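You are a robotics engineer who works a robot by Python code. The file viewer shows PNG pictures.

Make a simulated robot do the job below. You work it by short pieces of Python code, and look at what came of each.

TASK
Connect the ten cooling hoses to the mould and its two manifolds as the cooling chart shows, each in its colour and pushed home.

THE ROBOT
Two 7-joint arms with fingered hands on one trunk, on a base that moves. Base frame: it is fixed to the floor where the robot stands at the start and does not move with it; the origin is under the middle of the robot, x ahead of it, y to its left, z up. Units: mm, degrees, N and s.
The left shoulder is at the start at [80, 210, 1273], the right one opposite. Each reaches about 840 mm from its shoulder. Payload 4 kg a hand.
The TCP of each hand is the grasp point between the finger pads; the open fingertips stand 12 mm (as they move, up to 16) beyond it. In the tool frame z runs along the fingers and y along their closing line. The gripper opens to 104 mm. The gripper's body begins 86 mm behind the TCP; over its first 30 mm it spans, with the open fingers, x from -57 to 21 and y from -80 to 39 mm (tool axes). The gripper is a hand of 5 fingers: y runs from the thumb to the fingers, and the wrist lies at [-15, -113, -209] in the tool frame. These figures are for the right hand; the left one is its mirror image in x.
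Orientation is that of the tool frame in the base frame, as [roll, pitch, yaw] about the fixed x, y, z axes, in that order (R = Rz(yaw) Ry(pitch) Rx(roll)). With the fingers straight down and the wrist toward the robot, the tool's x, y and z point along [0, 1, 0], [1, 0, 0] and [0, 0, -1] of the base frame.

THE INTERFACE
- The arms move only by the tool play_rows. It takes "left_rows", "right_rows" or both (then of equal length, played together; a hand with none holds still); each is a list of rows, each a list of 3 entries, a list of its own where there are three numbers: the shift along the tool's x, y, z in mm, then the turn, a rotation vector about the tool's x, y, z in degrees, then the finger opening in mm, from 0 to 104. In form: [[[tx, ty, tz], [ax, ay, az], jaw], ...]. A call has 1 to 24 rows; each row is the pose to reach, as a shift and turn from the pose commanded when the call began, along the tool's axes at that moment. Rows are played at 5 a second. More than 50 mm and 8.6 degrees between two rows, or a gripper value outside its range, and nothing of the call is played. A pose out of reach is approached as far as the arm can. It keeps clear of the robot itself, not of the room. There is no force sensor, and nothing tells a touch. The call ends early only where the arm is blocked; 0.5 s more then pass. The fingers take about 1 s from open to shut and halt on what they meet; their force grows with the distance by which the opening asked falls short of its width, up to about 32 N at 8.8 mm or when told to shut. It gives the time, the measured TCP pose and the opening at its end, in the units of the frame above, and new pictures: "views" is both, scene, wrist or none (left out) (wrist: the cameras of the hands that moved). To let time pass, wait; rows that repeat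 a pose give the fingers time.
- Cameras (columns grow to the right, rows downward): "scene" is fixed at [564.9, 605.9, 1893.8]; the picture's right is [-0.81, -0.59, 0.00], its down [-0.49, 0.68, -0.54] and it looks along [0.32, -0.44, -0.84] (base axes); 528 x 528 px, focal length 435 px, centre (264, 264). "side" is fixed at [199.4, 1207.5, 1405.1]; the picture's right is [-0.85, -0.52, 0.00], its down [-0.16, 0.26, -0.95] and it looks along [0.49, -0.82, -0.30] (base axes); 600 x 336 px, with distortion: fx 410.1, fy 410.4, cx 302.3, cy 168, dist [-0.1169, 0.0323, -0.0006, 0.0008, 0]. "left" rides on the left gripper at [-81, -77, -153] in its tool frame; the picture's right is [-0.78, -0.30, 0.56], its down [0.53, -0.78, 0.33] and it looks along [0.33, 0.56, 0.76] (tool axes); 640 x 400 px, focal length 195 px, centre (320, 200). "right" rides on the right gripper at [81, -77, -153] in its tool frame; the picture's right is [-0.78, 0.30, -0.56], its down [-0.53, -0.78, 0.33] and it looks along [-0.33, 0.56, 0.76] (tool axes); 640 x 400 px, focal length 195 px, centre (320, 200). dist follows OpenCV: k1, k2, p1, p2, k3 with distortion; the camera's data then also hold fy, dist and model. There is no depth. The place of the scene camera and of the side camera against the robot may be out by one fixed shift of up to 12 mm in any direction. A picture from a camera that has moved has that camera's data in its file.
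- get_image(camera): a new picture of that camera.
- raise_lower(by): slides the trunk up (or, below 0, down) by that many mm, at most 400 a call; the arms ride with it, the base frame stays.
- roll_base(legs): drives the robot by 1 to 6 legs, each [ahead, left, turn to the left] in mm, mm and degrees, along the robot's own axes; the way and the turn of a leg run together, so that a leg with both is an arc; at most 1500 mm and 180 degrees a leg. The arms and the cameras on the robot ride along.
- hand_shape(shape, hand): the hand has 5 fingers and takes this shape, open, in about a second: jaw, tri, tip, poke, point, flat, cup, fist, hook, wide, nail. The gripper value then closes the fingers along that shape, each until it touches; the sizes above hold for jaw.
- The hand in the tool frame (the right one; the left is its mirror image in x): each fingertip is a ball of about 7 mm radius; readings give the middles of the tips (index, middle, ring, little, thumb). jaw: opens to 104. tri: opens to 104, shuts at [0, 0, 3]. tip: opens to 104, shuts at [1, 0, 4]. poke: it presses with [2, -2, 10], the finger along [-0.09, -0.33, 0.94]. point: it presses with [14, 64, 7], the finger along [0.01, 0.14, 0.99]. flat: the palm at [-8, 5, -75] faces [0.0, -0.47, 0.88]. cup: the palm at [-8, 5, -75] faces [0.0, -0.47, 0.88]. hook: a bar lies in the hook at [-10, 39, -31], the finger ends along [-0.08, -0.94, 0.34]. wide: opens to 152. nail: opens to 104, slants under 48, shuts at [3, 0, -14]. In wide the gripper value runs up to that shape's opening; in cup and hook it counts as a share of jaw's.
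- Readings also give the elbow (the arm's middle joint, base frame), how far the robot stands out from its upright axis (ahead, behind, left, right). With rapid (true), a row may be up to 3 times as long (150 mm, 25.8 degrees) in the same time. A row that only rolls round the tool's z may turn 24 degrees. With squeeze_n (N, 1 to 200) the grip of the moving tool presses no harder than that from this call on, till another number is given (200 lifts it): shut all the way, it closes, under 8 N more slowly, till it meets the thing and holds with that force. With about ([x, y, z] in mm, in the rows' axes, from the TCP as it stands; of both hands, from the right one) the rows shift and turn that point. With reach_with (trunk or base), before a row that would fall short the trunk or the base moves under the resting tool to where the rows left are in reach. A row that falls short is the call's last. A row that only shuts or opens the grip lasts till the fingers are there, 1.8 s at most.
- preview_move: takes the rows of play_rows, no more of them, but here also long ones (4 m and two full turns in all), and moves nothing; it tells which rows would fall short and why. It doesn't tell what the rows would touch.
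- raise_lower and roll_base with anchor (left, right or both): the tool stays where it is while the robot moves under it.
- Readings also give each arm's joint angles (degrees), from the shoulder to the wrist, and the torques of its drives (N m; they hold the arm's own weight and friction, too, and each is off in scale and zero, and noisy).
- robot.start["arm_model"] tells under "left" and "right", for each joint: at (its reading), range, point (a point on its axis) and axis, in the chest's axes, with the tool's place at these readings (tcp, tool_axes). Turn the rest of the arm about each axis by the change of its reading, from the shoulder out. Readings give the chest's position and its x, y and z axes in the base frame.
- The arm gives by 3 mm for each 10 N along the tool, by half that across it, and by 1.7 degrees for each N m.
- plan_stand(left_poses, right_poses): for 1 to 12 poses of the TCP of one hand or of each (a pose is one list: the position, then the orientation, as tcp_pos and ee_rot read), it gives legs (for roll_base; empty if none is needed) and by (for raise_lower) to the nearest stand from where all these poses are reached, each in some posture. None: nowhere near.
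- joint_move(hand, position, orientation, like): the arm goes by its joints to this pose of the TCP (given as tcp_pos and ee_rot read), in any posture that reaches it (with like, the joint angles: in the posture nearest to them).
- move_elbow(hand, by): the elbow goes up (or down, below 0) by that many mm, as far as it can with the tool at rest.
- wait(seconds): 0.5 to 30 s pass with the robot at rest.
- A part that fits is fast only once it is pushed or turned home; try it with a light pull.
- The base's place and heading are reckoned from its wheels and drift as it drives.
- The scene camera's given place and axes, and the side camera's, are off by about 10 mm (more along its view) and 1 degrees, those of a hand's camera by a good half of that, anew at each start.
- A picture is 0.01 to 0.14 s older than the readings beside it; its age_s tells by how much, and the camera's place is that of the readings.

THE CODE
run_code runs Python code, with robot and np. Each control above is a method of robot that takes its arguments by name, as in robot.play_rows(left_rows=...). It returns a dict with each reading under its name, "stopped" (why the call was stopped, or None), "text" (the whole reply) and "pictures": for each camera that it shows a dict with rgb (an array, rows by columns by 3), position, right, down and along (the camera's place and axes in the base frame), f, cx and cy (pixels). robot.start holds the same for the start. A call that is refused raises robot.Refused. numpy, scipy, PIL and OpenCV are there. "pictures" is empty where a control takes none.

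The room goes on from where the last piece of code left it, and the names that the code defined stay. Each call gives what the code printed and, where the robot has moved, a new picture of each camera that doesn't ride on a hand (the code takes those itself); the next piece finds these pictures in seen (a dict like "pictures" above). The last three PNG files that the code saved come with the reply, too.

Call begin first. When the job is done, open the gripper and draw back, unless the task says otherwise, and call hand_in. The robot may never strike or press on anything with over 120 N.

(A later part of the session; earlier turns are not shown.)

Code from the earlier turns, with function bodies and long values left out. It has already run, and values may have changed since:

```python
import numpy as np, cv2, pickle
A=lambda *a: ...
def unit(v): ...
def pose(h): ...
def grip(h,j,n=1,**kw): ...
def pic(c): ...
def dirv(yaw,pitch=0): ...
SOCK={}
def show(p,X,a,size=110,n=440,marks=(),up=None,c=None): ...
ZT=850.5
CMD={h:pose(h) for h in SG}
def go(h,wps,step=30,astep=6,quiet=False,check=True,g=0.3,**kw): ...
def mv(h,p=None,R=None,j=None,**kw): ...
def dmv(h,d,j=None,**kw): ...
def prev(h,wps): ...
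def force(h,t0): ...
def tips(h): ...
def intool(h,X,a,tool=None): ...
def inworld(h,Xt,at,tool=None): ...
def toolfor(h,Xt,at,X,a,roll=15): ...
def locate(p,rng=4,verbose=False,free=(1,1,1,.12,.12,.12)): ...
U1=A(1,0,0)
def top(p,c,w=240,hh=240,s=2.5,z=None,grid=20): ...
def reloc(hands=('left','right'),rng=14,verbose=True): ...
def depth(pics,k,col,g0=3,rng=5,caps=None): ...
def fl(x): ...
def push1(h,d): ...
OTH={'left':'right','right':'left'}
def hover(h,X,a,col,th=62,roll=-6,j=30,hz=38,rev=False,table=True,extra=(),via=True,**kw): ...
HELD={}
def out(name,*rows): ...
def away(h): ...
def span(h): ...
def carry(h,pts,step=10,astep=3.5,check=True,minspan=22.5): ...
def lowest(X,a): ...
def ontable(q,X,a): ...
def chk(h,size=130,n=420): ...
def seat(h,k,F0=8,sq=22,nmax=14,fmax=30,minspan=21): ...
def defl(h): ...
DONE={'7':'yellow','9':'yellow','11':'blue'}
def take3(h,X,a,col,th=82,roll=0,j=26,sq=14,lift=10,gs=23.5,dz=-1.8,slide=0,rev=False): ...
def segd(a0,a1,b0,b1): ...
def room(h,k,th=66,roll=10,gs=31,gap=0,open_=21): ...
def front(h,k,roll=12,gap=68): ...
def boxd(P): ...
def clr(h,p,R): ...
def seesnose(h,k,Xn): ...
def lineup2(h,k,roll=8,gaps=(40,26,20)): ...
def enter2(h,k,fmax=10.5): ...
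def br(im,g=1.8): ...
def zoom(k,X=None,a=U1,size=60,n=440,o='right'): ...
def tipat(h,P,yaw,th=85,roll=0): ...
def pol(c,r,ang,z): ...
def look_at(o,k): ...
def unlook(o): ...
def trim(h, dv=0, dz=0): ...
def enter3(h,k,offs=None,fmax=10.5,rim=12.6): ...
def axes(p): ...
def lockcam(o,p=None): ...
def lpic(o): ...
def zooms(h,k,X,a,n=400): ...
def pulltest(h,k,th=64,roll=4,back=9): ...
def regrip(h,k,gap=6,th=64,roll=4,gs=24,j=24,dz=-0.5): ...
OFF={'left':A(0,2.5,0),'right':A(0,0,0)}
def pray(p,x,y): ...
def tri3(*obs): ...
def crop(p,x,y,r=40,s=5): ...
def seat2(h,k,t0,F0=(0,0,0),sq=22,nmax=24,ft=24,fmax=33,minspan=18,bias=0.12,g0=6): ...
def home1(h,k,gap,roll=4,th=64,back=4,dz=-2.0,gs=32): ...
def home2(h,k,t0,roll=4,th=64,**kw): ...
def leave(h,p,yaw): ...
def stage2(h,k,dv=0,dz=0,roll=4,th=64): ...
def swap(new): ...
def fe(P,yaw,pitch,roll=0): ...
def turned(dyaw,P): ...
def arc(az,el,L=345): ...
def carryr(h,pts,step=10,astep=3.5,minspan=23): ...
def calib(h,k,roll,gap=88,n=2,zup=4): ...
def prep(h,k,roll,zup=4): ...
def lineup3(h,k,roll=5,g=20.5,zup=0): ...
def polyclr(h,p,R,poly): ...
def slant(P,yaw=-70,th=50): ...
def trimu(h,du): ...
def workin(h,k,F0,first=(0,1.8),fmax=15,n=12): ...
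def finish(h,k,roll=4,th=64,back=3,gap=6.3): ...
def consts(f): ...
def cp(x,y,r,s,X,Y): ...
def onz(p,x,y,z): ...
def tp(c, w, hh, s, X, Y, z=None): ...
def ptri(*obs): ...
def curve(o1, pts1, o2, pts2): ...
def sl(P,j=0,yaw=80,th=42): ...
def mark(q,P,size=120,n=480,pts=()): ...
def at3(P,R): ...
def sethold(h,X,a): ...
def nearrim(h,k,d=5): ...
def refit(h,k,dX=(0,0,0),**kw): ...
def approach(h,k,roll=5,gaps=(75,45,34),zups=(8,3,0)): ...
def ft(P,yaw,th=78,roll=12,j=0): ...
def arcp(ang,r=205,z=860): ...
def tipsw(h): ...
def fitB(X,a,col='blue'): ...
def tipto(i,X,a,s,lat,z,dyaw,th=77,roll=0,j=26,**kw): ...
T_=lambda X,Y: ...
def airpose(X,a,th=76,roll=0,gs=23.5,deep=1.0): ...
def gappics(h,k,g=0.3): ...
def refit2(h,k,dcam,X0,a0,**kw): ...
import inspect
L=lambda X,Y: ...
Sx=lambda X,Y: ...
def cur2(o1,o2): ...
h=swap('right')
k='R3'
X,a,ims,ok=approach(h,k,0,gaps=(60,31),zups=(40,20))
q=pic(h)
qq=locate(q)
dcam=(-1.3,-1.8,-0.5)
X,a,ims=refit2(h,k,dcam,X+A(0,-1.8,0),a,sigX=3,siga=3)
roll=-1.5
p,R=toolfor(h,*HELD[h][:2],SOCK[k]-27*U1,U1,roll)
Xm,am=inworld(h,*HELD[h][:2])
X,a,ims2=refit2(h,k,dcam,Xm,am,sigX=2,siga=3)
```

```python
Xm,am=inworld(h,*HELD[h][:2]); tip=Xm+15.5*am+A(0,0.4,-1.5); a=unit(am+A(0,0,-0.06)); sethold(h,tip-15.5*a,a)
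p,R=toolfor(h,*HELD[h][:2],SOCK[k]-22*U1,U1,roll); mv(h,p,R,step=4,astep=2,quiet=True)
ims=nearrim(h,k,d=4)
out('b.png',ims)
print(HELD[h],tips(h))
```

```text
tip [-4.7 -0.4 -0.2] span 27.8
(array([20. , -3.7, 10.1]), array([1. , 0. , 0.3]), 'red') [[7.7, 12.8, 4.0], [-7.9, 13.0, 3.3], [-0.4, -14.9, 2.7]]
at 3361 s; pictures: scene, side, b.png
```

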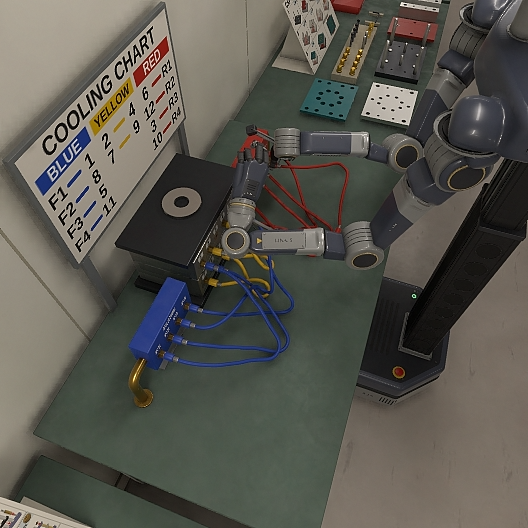

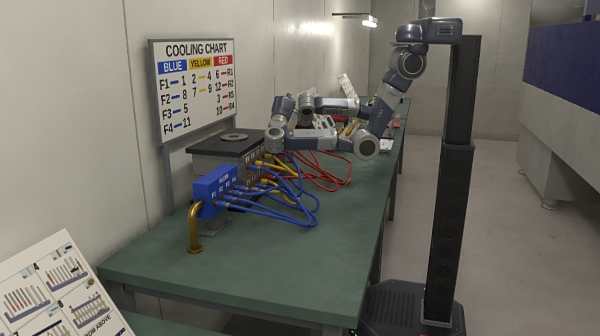

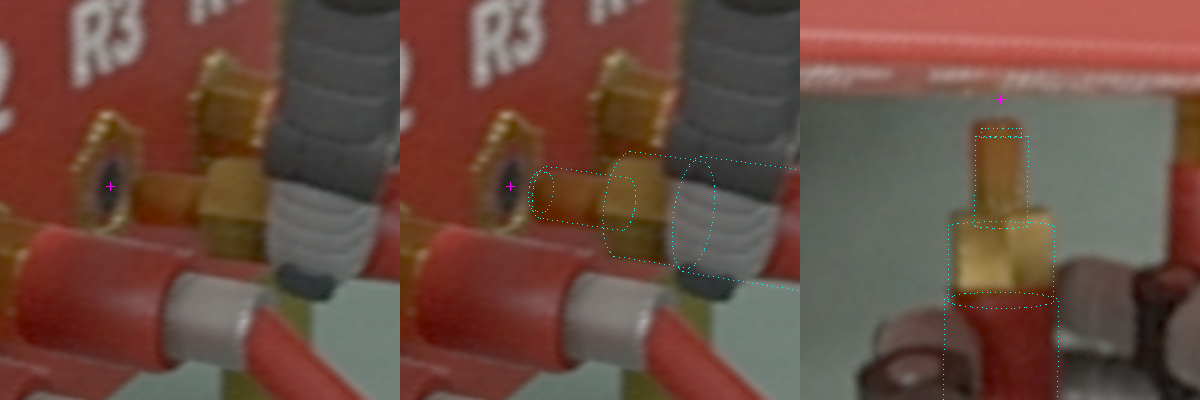

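```python
Xm,am=inworld(h,*HELD[h][:2]); tip=Xm+15.5*am+A(0,-0.9,-1.2); a=unit(am+A(0,0.01,-0.035)); sethold(h,tip-15.5*a,a)
p,R=toolfor(h,*HELD[h][:2],SOCK[k]-21*U1,U1,roll); mv(h,p,R,step=4,astep=2,quiet=True)
ims=nearrim(h,k,d=4)
g=enter3(h,k); print(g)
out('a.png',ims,gappics(h,k,g if g else 18))
```

```text
tip [-3.8  0.6  1.8] span 28.5
   try [0. 0.] 19.9(-0.1,-0.3)F2 17.3(0.4,-1.5)F1 13.7(-0.0,0.1)F-1 13.5(-0.5,0.2)F2 11.5(-0.0,0.4)F3 11.1(0.9,-0.1)F3 8.5(1.3,0.2)F5
   enter 9:F[7, 2, 0] s28 9:F[8, 2, 0] s28 5:F[5, 2, 0] s27 4:F[9, 1, 0] s27 2:F[12, 1, -1] s27
2.4229605470275146
at 3371 s; pictures: scene, side, a.png
```

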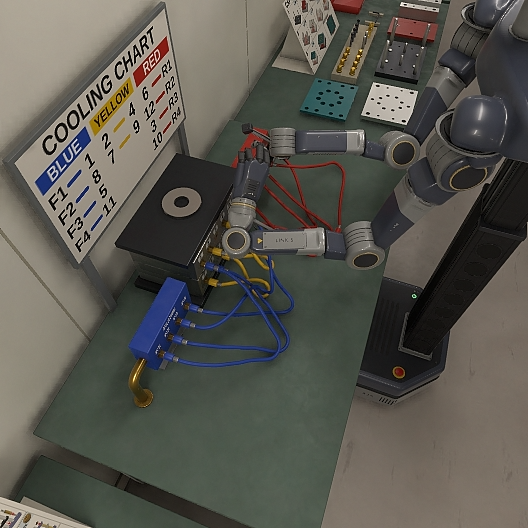

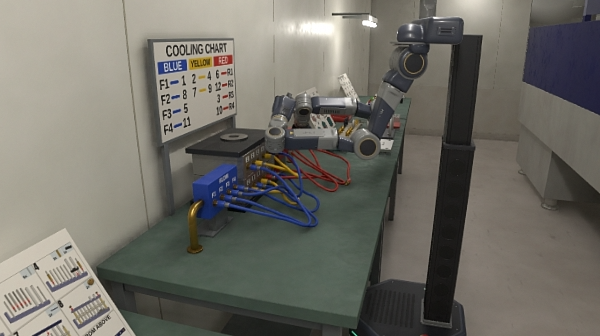

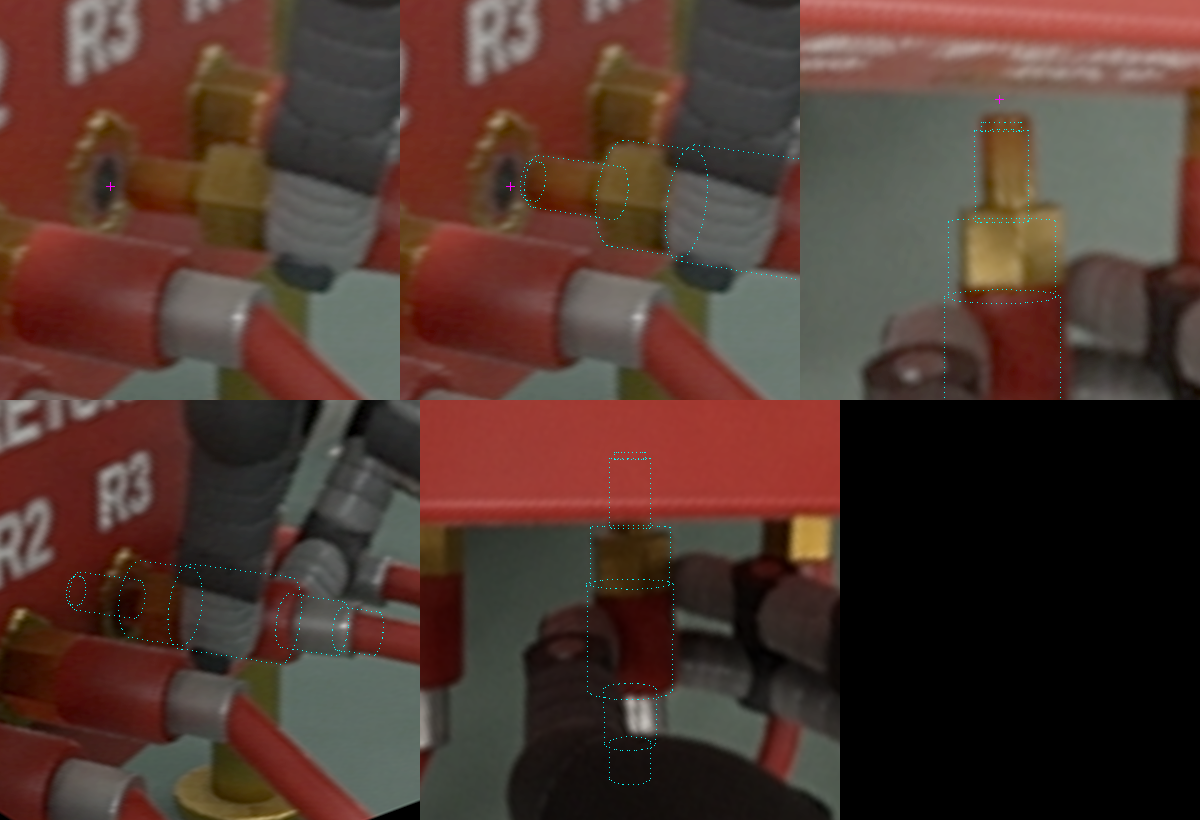

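```python
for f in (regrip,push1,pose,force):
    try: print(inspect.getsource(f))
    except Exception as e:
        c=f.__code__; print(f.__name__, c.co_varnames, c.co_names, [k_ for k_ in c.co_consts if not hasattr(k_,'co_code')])
print(OFF, fl(depth([lpic(OTH[h])],k,'red',5,6)))
```

```text
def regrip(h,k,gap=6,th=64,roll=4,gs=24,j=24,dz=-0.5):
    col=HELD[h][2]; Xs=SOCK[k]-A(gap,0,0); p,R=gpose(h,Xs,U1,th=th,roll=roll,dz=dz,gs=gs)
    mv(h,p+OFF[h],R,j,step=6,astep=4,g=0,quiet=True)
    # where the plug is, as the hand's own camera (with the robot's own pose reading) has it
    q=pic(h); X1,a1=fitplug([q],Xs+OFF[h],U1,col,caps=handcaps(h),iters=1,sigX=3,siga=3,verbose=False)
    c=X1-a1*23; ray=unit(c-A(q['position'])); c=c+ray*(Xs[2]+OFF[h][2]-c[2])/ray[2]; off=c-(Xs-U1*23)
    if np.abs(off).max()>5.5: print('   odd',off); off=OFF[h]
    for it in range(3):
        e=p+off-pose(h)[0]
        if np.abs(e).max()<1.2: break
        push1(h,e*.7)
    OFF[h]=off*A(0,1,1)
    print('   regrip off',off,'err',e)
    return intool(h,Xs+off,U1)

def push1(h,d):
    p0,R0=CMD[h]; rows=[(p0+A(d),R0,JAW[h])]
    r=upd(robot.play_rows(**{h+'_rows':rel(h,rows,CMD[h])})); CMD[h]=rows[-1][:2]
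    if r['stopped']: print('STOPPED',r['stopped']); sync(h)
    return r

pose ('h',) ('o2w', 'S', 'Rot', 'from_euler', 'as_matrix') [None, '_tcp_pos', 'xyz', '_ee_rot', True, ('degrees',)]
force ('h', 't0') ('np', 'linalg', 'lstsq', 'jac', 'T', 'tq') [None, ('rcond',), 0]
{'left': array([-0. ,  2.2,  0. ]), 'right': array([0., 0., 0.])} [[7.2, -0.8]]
at 3371 s; pictures: none, as the robot has not moved
```

```python
OFF[h]=A(0,1.8,0.5)
t0,ims=home1(h,k,6,roll=-2,th=64,back=3)
out('a.png',ims)
```

```text
regrip off [0.7 0.8 0.5] err [-1.6  0.2 -0.5]
   span 25.55 [[8.8, 12.3, 4.2], [-8.1, 10.4, 4.1], [-1.4, -14.2, 2.8]] [-1.  -0.2  0.1] [[-0.8, 5.2], [3.0, 4.2]]
at 3379 s; pictures: scene, side, a.png
```

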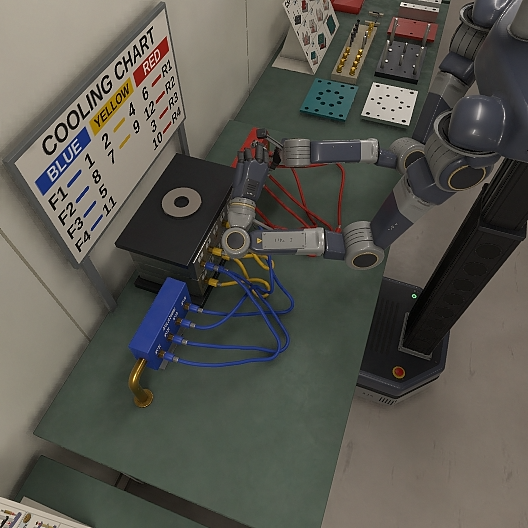

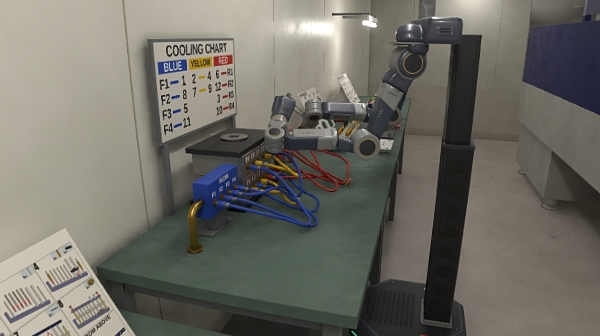

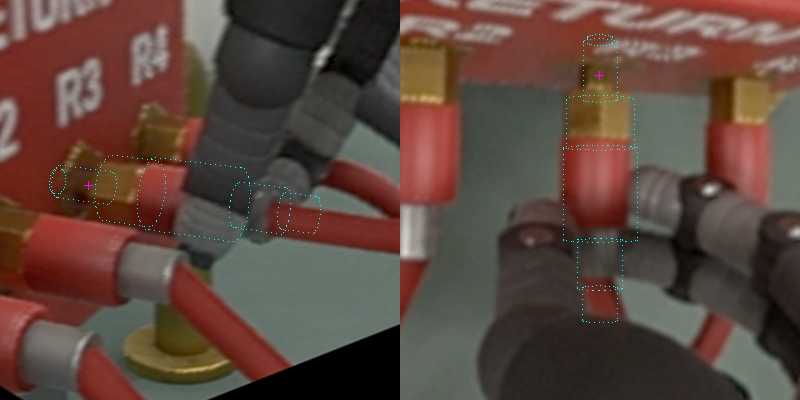

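```python
r=seat2(h,k,t0); print(r[:2])
out('a.png',gappics(h,k))
```

```text
seat 5.0:F[2, 0, 0] s23 t-2 | 6.5:F[6, 3, -2] s22 t-5 | 6.8:F[9, 3, -2] s20 t-7 | 6.0:F[11, 2, -2] s20 t-7 | 6.2:F[16, 4, -2] s20 t-6 | 5.8:F[18, 4, -2] s20 t-6 | 4.2:F[21, 4, -2] s20 t-8 | 3.8:F[22, 5, -3] s20 t-8 | 3.5:F[23, 5, -3] s19 t-9 cum [-0.7  1.1]
(np.float64(3.3), array([23.3,  5.4, -2.5]))
at 3384 s; pictures: scene, side, a.png
```

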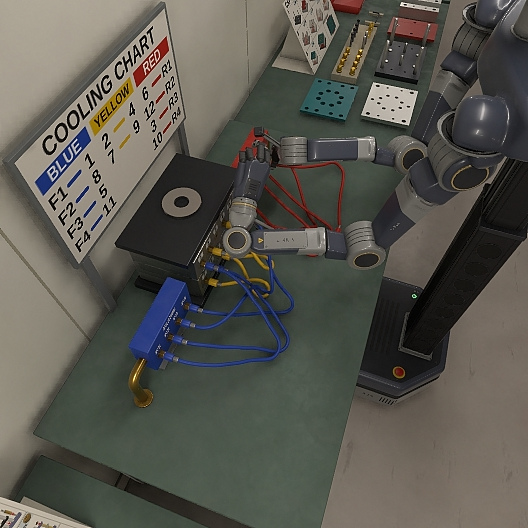

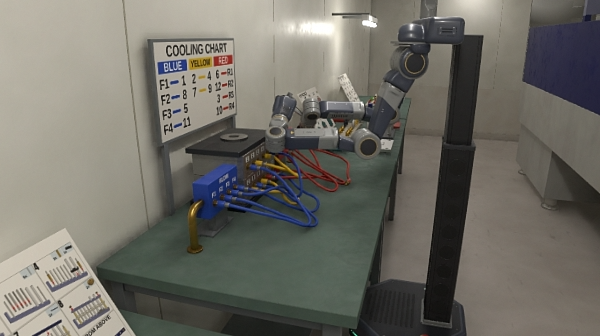

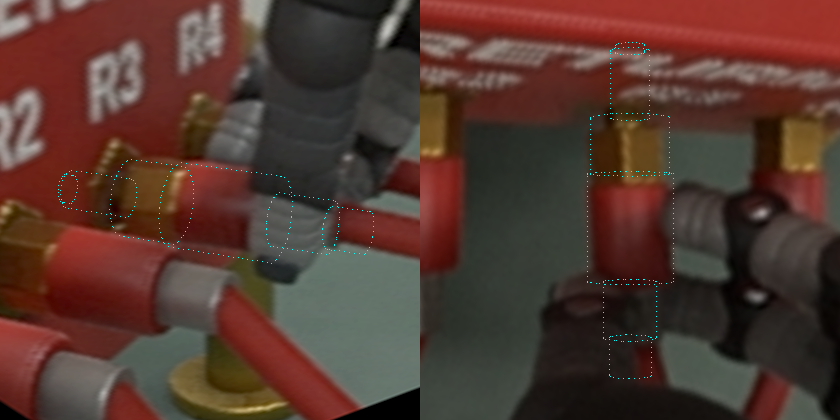

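```python
print(tips(h))
log=[]
for i in range(7):
    F=force(h,t0)
    push1(h,[1.3,-0.4 if F[1]>4 else 0,0.3 if F[2]<-2 else 0]); F=force(h,t0); d=fl(depth([lpic(OTH[h])],k,'red',3,7))[0]
    log.append('%s F%s s%.0f t%.0f'%(d,F.round(0).tolist(),span(h),tips(h)[2][0]))
    if d[1]<1.5 or F[0]>33 or span(h)<17 or F[0]<12 or abs(tips(h)[2][0])>14: break
print('\n'.join(log))
out('a.png',gappics(h,k))
```

```text
[[13.4, 8.3, 3.3], [-8.6, 9.2, 3.2], [-9.3, -10.5, 1.7]]
[-2.0, 3.5] F[24.0, 5.0, -2.0] s19 t-9
[-0.2, 5.5] F[26.0, 4.0, -2.0] s19 t-10
[-0.5, 5.5] F[27.0, 5.0, -2.0] s20 t-10
[-0.8, 5.2] F[29.0, 4.0, -2.0] s19 t-12
[-0.5, 5.0] F[30.0, 4.0, -2.0] s19 t-12
[-2.8, 3.2] F[31.0, 3.0, -2.0] s19 t-12
[-2.0, 4.2] F[33.0, 3.0, -3.0] s19 t-12
at 3387 s; pictures: scene, side, a.png
```

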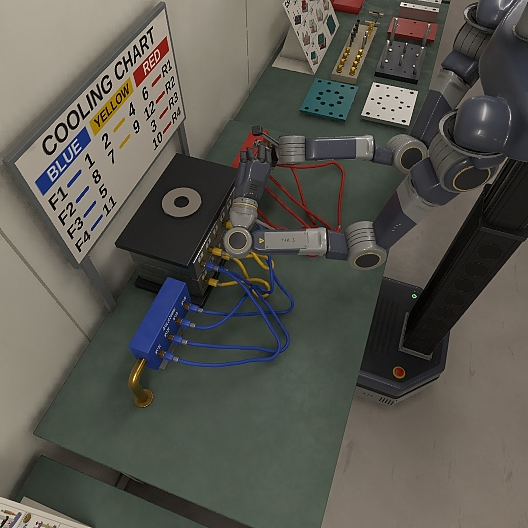

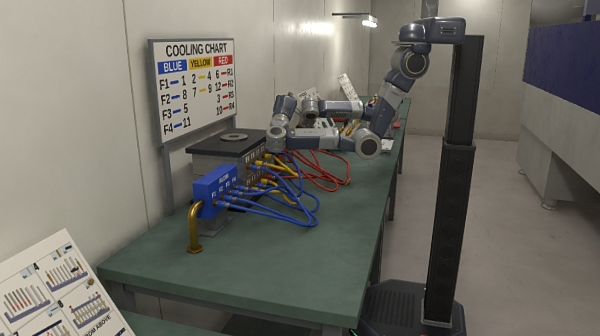

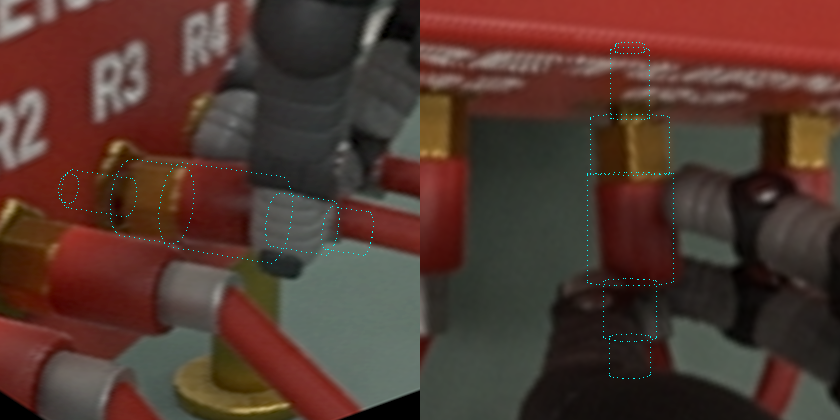

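```python
log=[]
for w in [(0,1.2,0),(0,1.2,0),(0,0.8,0.6)]:
    push1(h,w); F=force(h,t0); d=fl(depth([lpic(OTH[h])],k,'red',3,7))[0]
    log.append('%s F%s s%.0f t%.0f'%(d,F.round(0).tolist(),span(h),tips(h)[2][0]))
    if d[1]<1.5 or span(h)<17 or F[0]<12: break
print('\n'.join(log))
out('a.png',gappics(h,k))
```

```text
[-2.0, 4.0] F[34.0, 3.0, -3.0] s19 t-12
[-2.2, 4.0] F[34.0, 5.0, -4.0] s18 t-12
[-2.2, 4.0] F[33.0, 7.0, -2.0] s18 t-12
at 3388 s; pictures: scene, side, a.png
```

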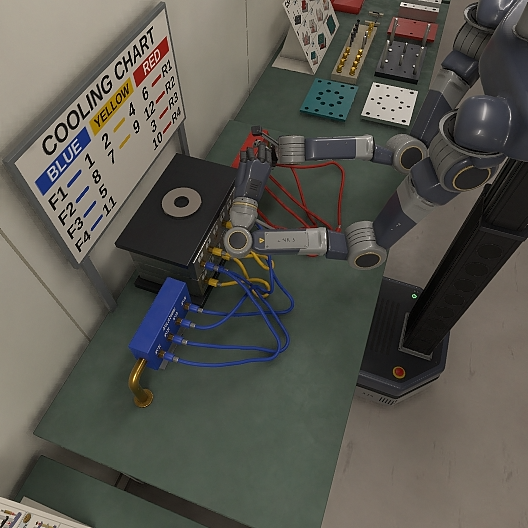

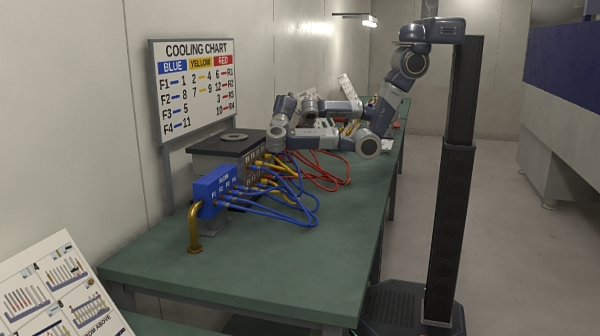

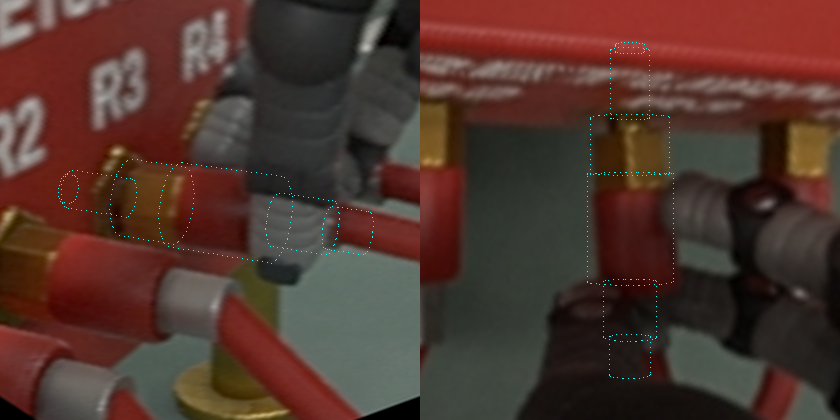

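```python
push1(h,[-5,-1,0]); push1(h,[-5,-0.5,0]); print(force(h,t0))
t0,ims=home1(h,k,5,roll=-2,th=64,back=4,gs=28.5)
out('a.png',ims)
```

```text
[17.6  3.3 -3.7]
   regrip off [ 3.5 -0.6  0.5] err [ 1.2 -1.3  0.7]
   span 27.5 [[8.9, 13.3, 4.0], [-8.9, 11.9, 4.4], [-0.4, -14.9, 4.1]] [-0.6  1.7  1.1] [[5.5, 3.5], [1.5, 2.8]]
at 3395 s; pictures: scene, side, a.png
```

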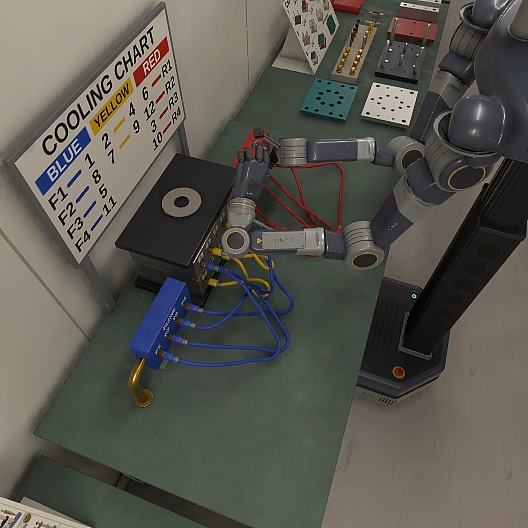

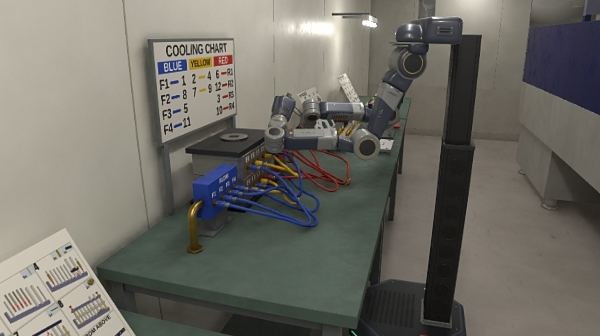

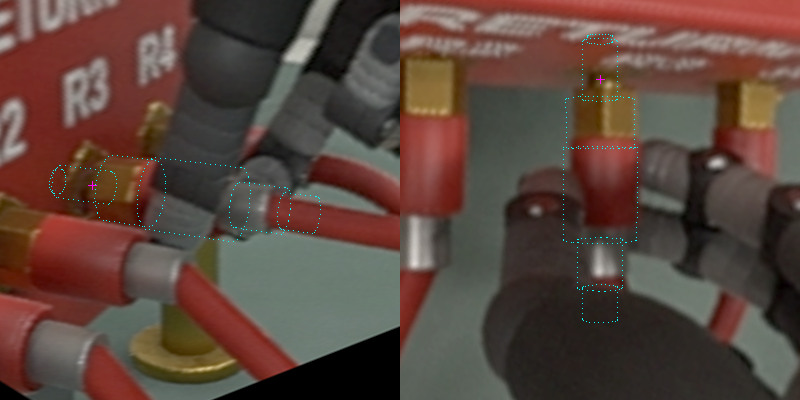

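```python
r=seat2(h,k,t0,g0=3.2,nmax=18); print(r[:2])
out('a.png',gappics(h,k))
```

```text
seat 3.5:F[6, 1, 0] s24 t0 | 4.0:F[8, 0, 0] s25 t-1 | 3.8:F[11, 3, 0] s25 t-1 | 3.8:F[17, 4, 0] s24 t-1 | 4.0:F[18, 3, 1] s23 t-1 | 4.8:F[21, 3, -1] s25 t-1 | 4.8:F[24, 3, 1] s25 t-1 | 4.5:F[26, 3, 0] s25 t-1 | 4.2:F[26, 5, -2] s25 t-1 | 2.2:F[24, 4, 1] s24 t-2 | 2.0:F[25, 2, 1] s24 t-2 cum [ 0.6 -1.4]
(np.float64(1.7000000000000004), array([24.5,  2.2,  1.4]))
at 3403 s; pictures: scene, side, a.png
```

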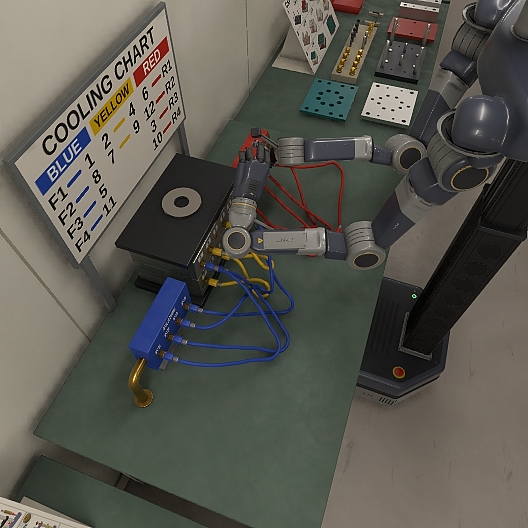

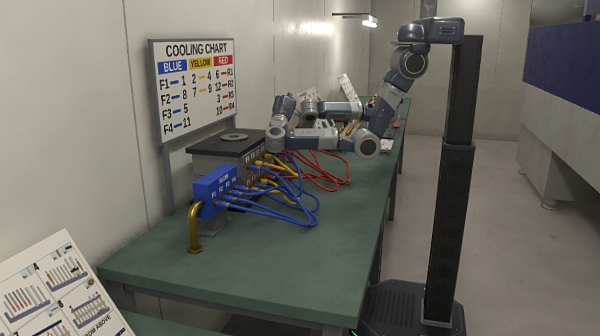

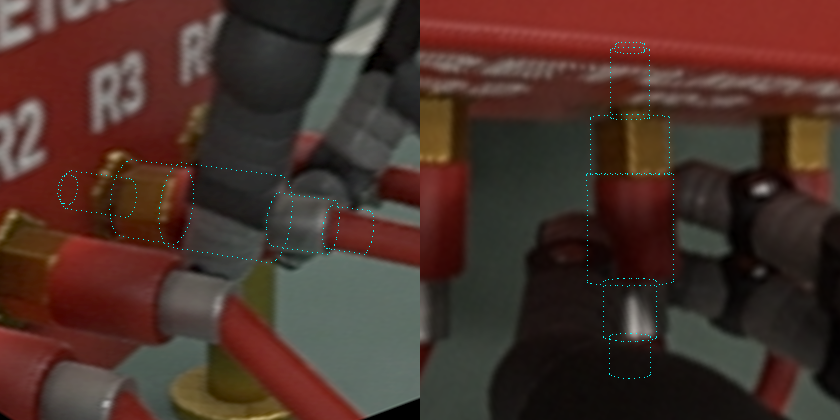

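```python
for w in [(1.3,0.5,0),(1.2,0,0.5)]:
    push1(h,w); F=force(h,t0); print(F,fl(depth([lpic(OTH[h])],k,'red',2,7))[0],span(h))
i1=gappics(h,k)
ims=pulltest(h,k,th=64,roll=-2,back=0.42*F[0])
out('a.png',i1,gappics(h,k)); print(DONE.keys())
```

```text
[23.1  3.5  0.8] [1.5, 0.0] 24.7
[25.6  4.2  0.7] [1.8, 0.0] 24.2
   regrip off [ 2.7 -0.   0.5] err [ 2.4 -0.5  0. ]
   pull F[-7, 6, 4] F[-10, 6, 4] F[-13, 6, 4] span 26.5
   gap [[-0.5, 0.2], [-2.8, -1.8]] labels 3 0
dict_keys(['7', '9', '11', '10', 'R4', '12', 'R2', '6', 'R1', 'F4', '8', 'F2', '2', '4', 'F3', '5', 'F1', '1', 'R3'])
at 3416 s; pictures: scene, side, a.png
```

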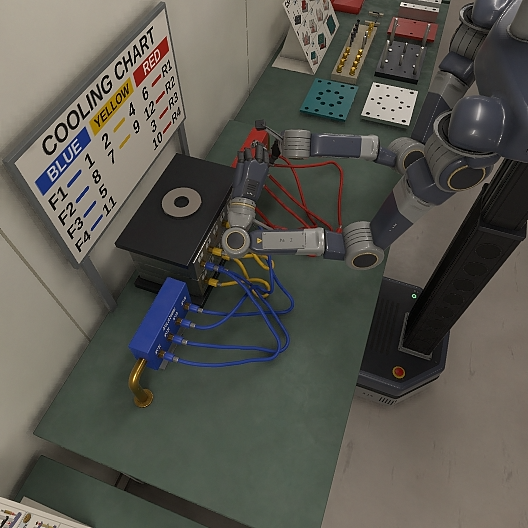

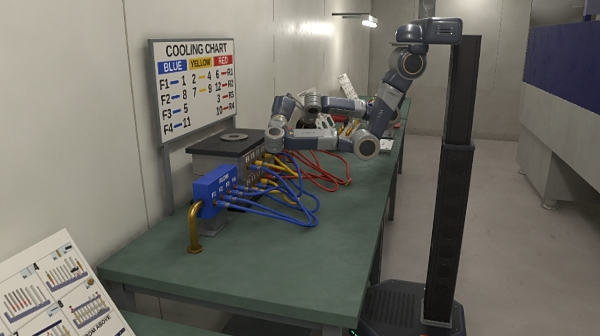

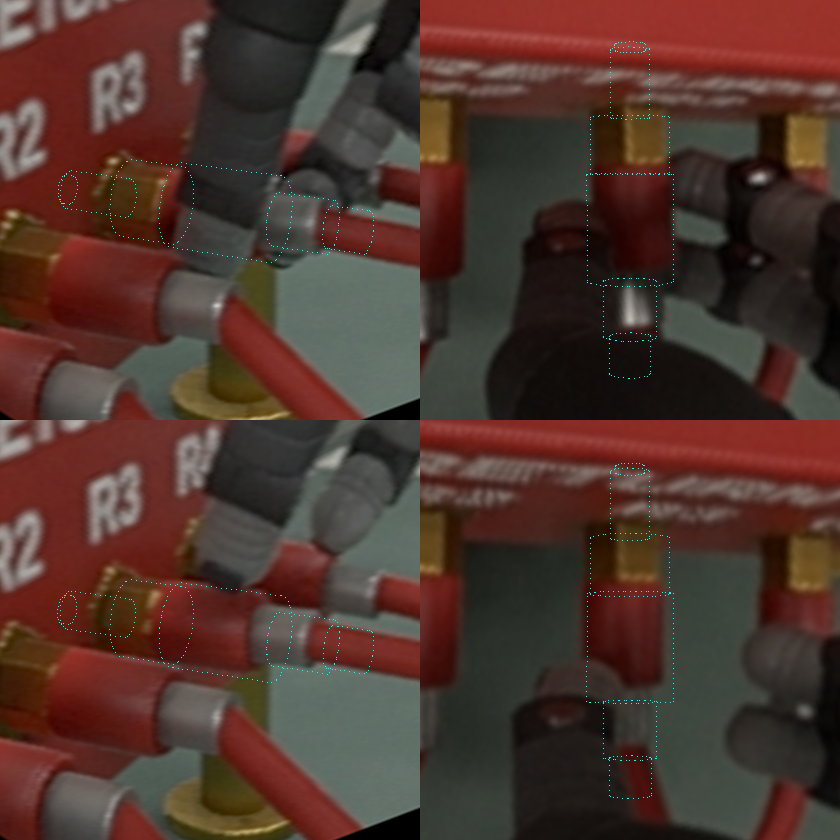

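```python
leave(h,(830,-400,1060),30)
reloc((h,))
q=locate(pic(h)); ps=pic('scene')
out('a.png',[top(q,(800,-400),400,400,1.7),crop(ps,305,215,75,4.5)],[q['rgb']])
```

```text
reloc [6] [-1.84, -0.77, 0.24]
reloc [6] [-0.04, -0.03, 0.01]
at 3421 s; pictures: scene, side, a.png
```

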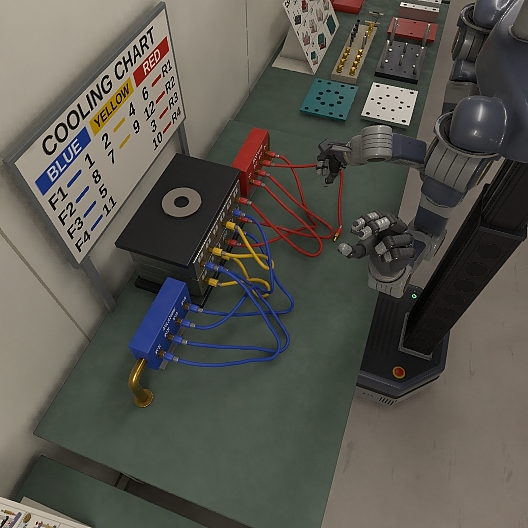

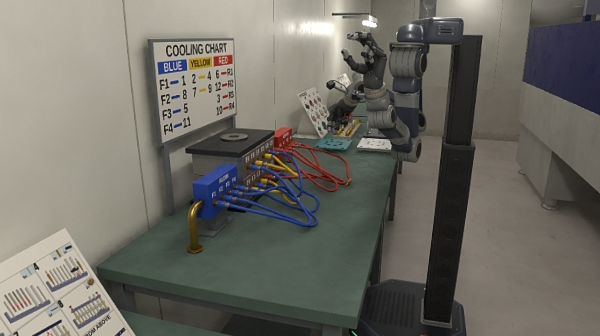

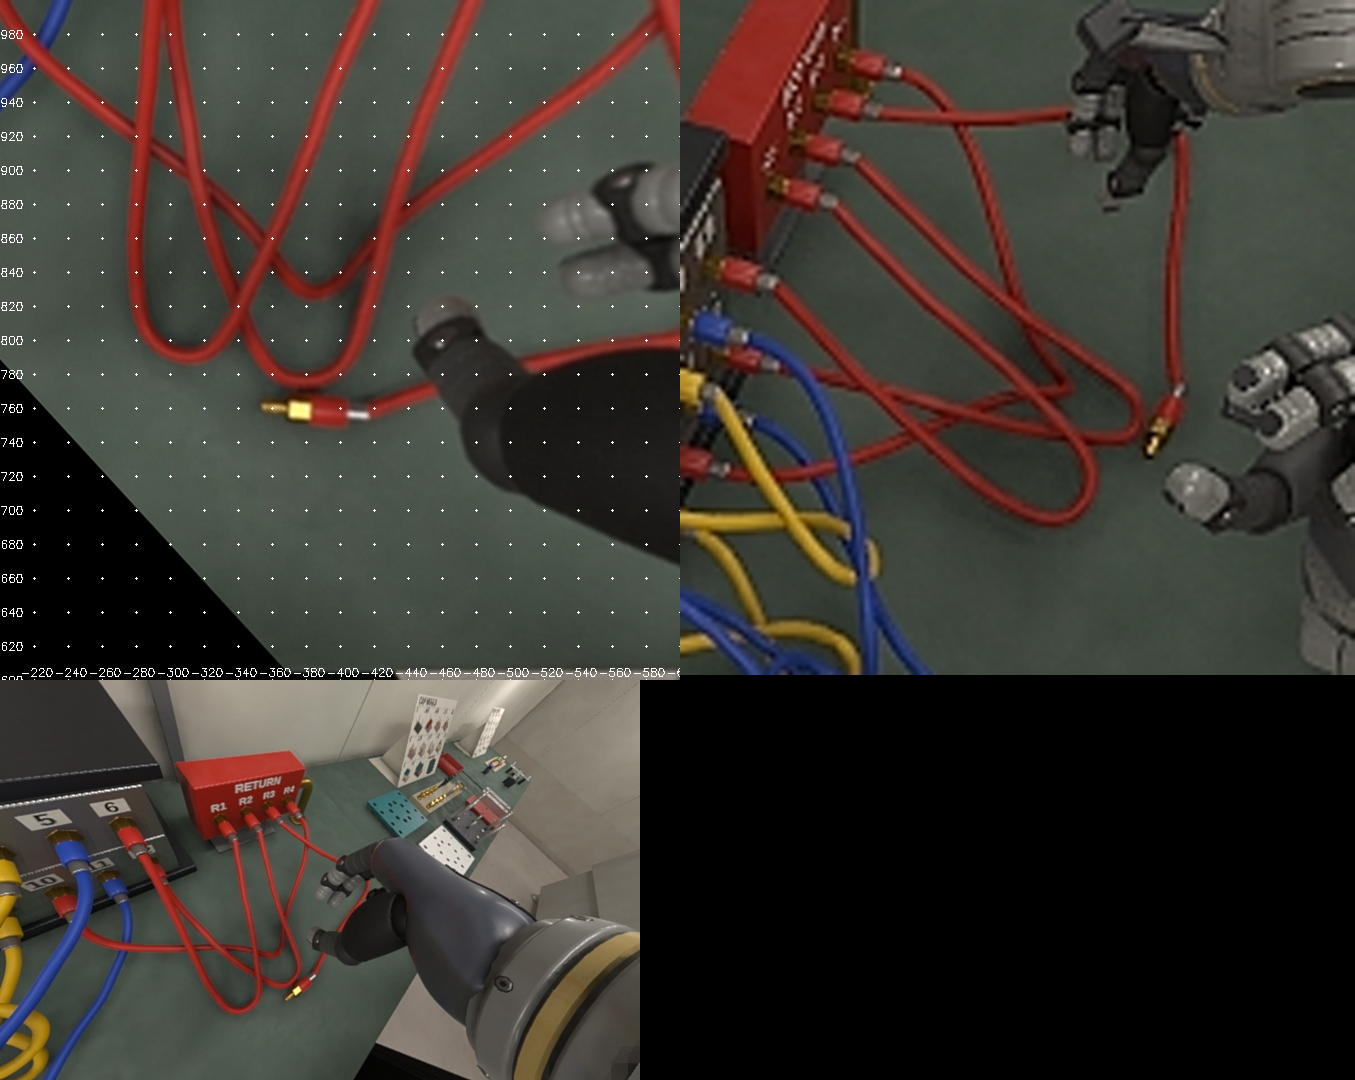

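```python
P1=A(767,-442,858)
w=[ft(P1+A(0,0,130),70,80,0,28),ft(P1+A(0,0,40),100,84,0,28)]
print(prev(h,w+[ft(P1,100,84,0,28),ft(P1+A(-40,-25,0),95,84,0,28)])[:60])
go(h,w,step=20,quiet=True)
q=locate(pic(h)); print(tipsw(h).round(0))
out('a.png',[top(q,(770,-420),200,200,3),crop(pic('scene'),330,225,45,6)])
```

```text
every row is in reach
right fingertips at the last pose, as 
[[ 788. -429.  898.]
 [ 790. -447.  896.]
 [ 747. -445.  897.]]
at 3425 s; pictures: scene, side, a.png
```

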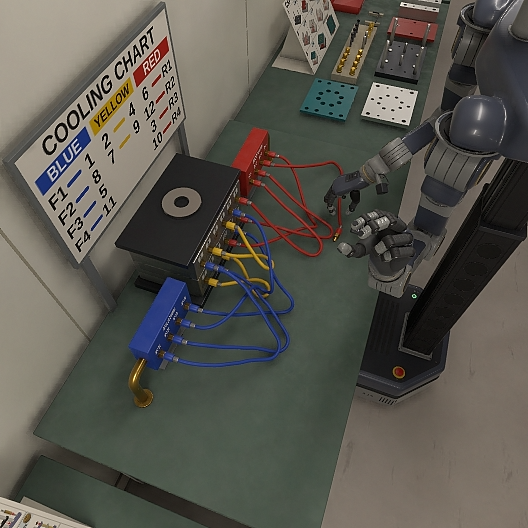

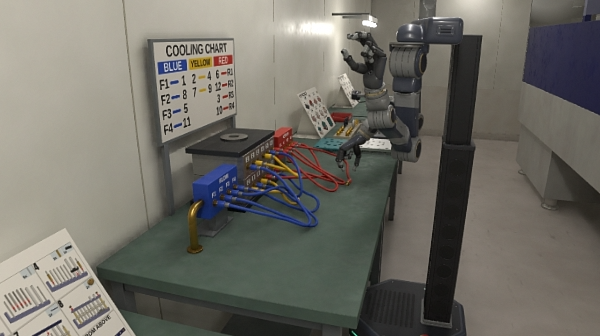

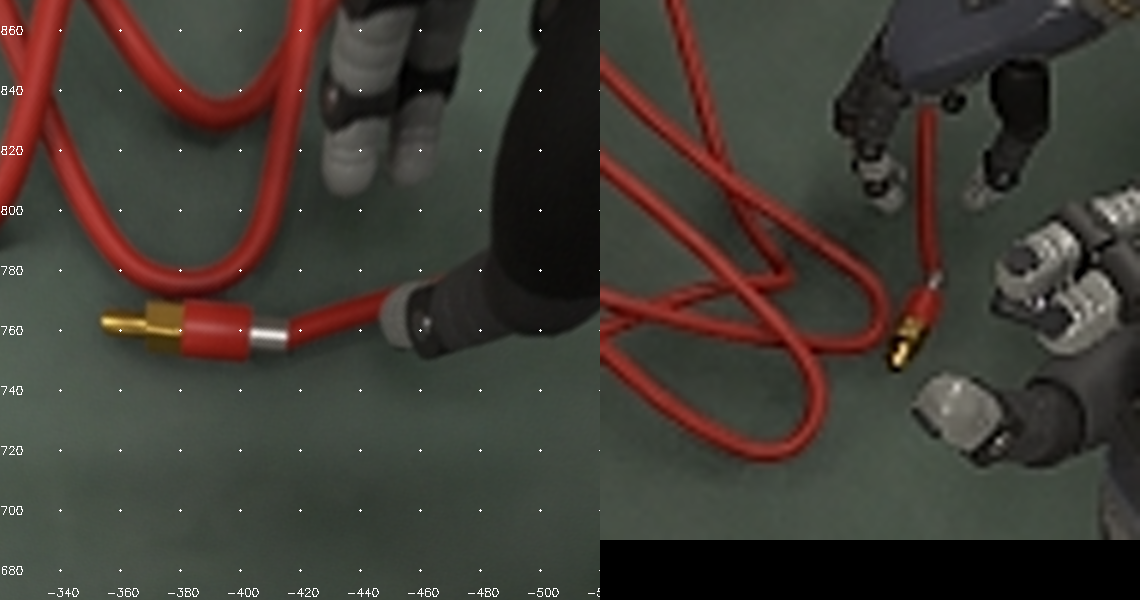

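```python
go(h,[ft(P1+A(-2,0,15),100,84,0,28),ft(P1+A(-2,0,3),100,84,0,28)],step=8,quiet=True)
grip(h,0,n=3,squeeze_n=7); print(span(h),tips(h))
go(h,[ft(P1+A(-25,-8,5),95,84,0,None),ft(P1+A(-48,-10,4),90,84,0,None)],step=6,quiet=True)
grip(h,14); grip(h,28)
go(h,[ft(P1+A(-48,-10,45),90,82,0,28)],step=12,quiet=True)
q=locate(pic(h)); print(tipsw(h).round(0))
out('a.png',[top(q,(750,-410),200,200,3),crop(pic('scene'),335,230,45,6)])
```

```text
16.5 [[9.0, 1.4, 3.6], [-7.7, 4.4, 5.4], [0.1, -13.6, 3.8]]
[[ 739. -444.  903.]
 [ 739. -461.  901.]
 [ 696. -451.  903.]]
at 3436 s; pictures: scene, side, a.png
```

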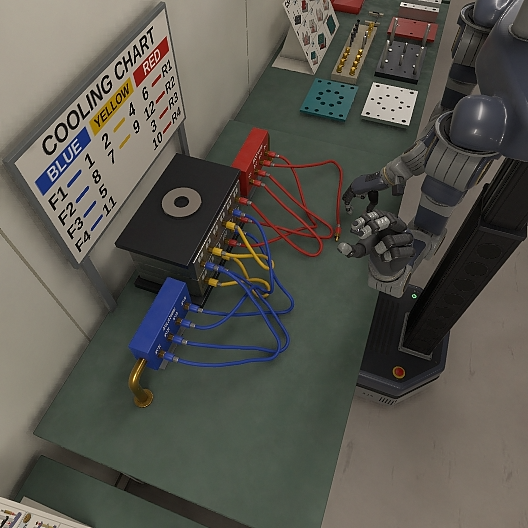

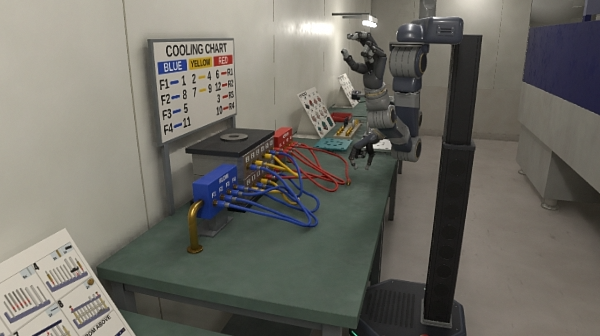

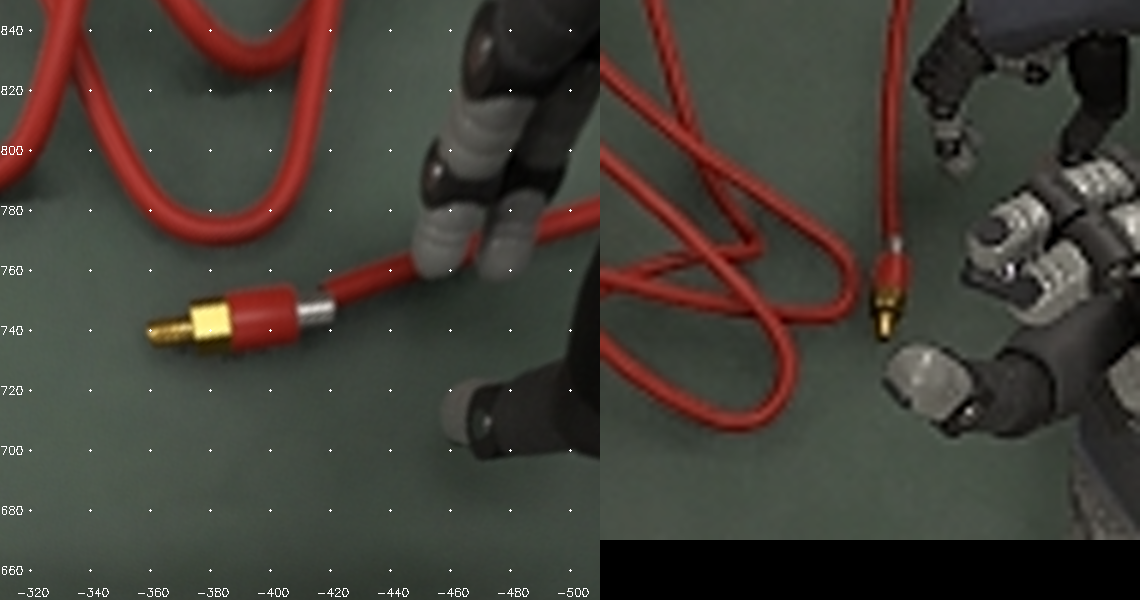

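```python
X,a,q=hover(h,A(741,-375,ZT+9.25),dirv(98),'red',th=77,roll=0,j=24,via=False)
out('a.png',[show(q,X,a,size=130,n=500),top(q,(750,-400),160,160,3.1)])
```

```text
plug [ 758.5 -371.2  859.4] yaw 99.6 pitch -1.3 cost 443.4
at 3437 s; pictures: scene, side, a.png
```

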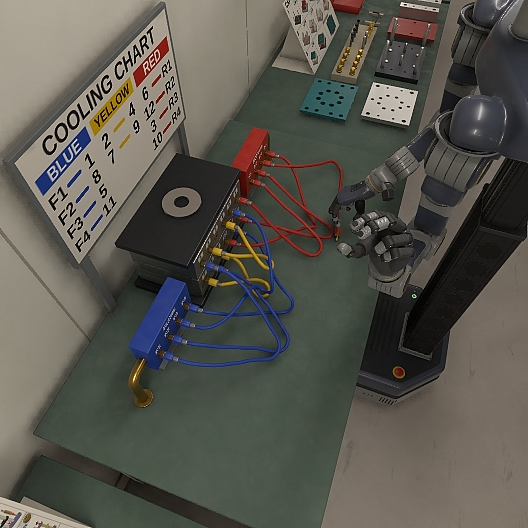

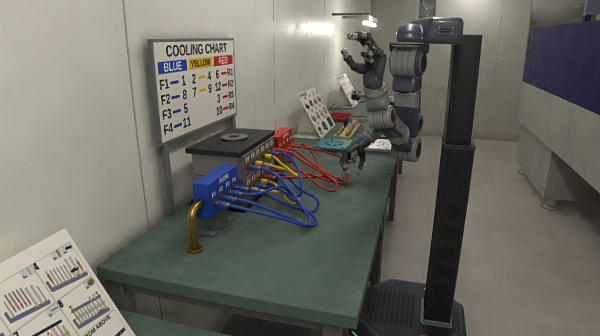

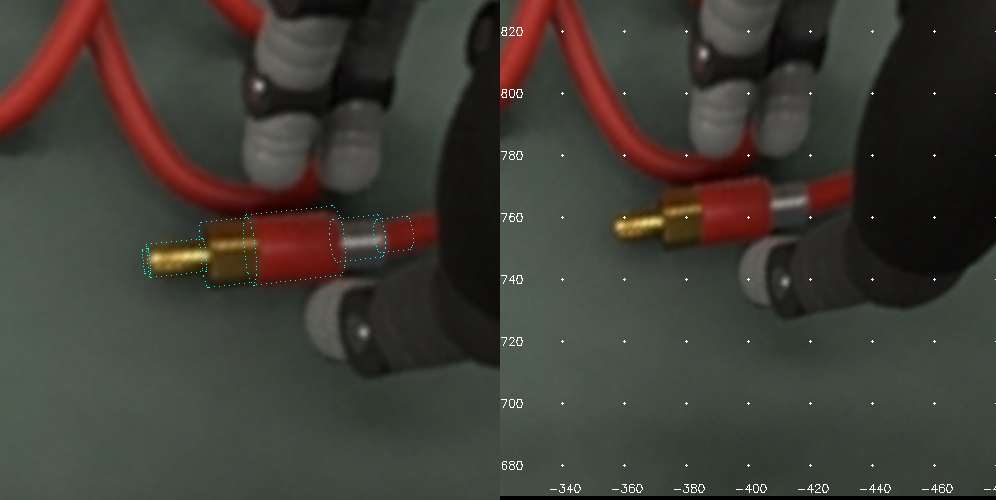

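```python
X,a,img0=fitB(X,a,'red')
n=np.cross(A(0,0,1),a)   # points to the front (thumb side)
yw=np.degrees(np.arctan2(a[1],a[0])); C=X-23.5*a
def fp(lat,z,j=26,ds=0): 
    P=C+lat*n+ds*a; P[2]=z; return ft(P,yw,77,0,j)
go(h,[fp(7,890),fp(7,875)],step=5,quiet=True,check=False)
X1,a1,img1=fitB(X,a,'red')
go(h,[fp(13,868),fp(22,863),fp(32,860)],step=3,quiet=True,check=False)
X2,a2,img2=fitB(X+n*27,a,'red')
out('a.png',[img0,img1,img2])
```

```text
B [ 754.3 -371.7  858.5] yaw 99 tips s,lat,z [[-16.2, -5.9, 901.2], [-34.0, -5.0, 896.5], [-24.2, 33.8, 899.5]]
B [ 756.  -371.5  858.1] yaw 99 tips s,lat,z [[-13.2, -12.0, 876.5], [-31.3, -12.3, 872.7], [-22.9, 29.2, 875.0]]
B [ 726.2 -375.5  858.6] yaw 96 tips s,lat,z [[-13.3, -18.8, 862.0], [-31.7, -18.9, 858.9], [-25.2, 21.7, 860.5]]
at 3441 s; pictures: scene, side, a.png
```

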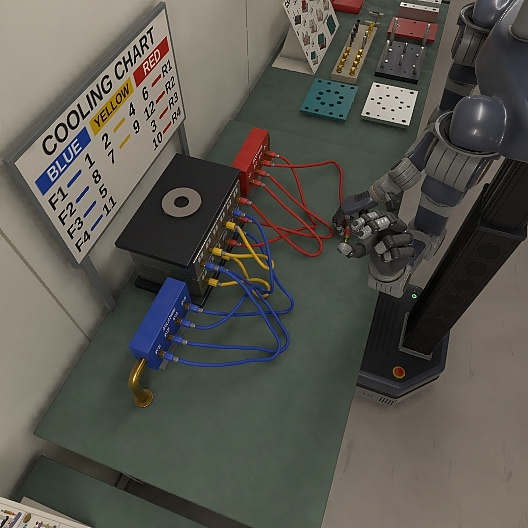

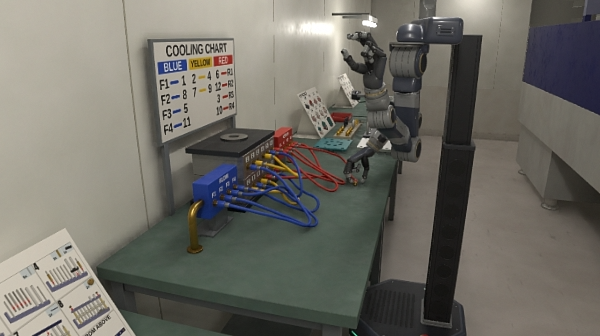

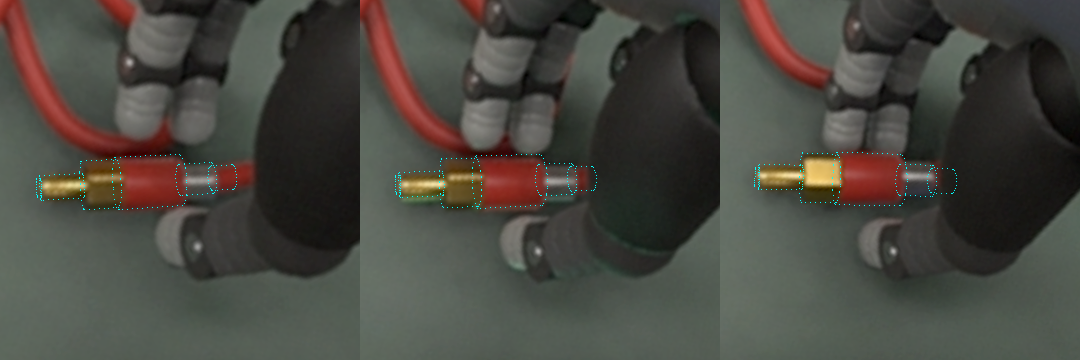

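```python
p,R=CMD[h][:2]
go(h,[(p-0.7*a2+A(0,0,-1.6),R,None)],g=0,quiet=True,check=False)
X,a,img0=fitB(X2,a2,'red'); X[2]=ZT+9.25
tool=pose(h)[:2]
grip(h,0,n=3,squeeze_n=14)
X,a,img1=fitB(X,a,'red'); X[2]=ZT+9.25
HELD[h]=(*intool(h,X,a),'red')
dmv(h,[0,0,12],step=5,g=0,quiet=True,check=False)
print(span(h),tips(h),HELD[h])
q=pic(h); out('a.png',[img0,img1,show(q,*inworld(h,*HELD[h][:2]),n=360)])
```

```text
B [ 727.4 -373.9  858.8] yaw 98 tips s,lat,z [[-16.8, -17.2, 861.5], [-35.2, -16.7, 858.4], [-27.5, 23.7, 860.0]]
B [ 720.8 -375.8  858.7] yaw 100 tips s,lat,z [[-16.8, -15.3, 861.0], [-33.4, -15.7, 857.6], [-25.6, 11.4, 860.8]]
28.799999999999997 [[7.9, 13.4, 3.8], [-9.2, 13.0, 4.4], [0.4, -15.6, 3.6]] (array([25. , -3. ,  8.8]), array([ 1. , -0. ,  0.2]), 'red')
at 3445 s; pictures: scene, side, a.png
```

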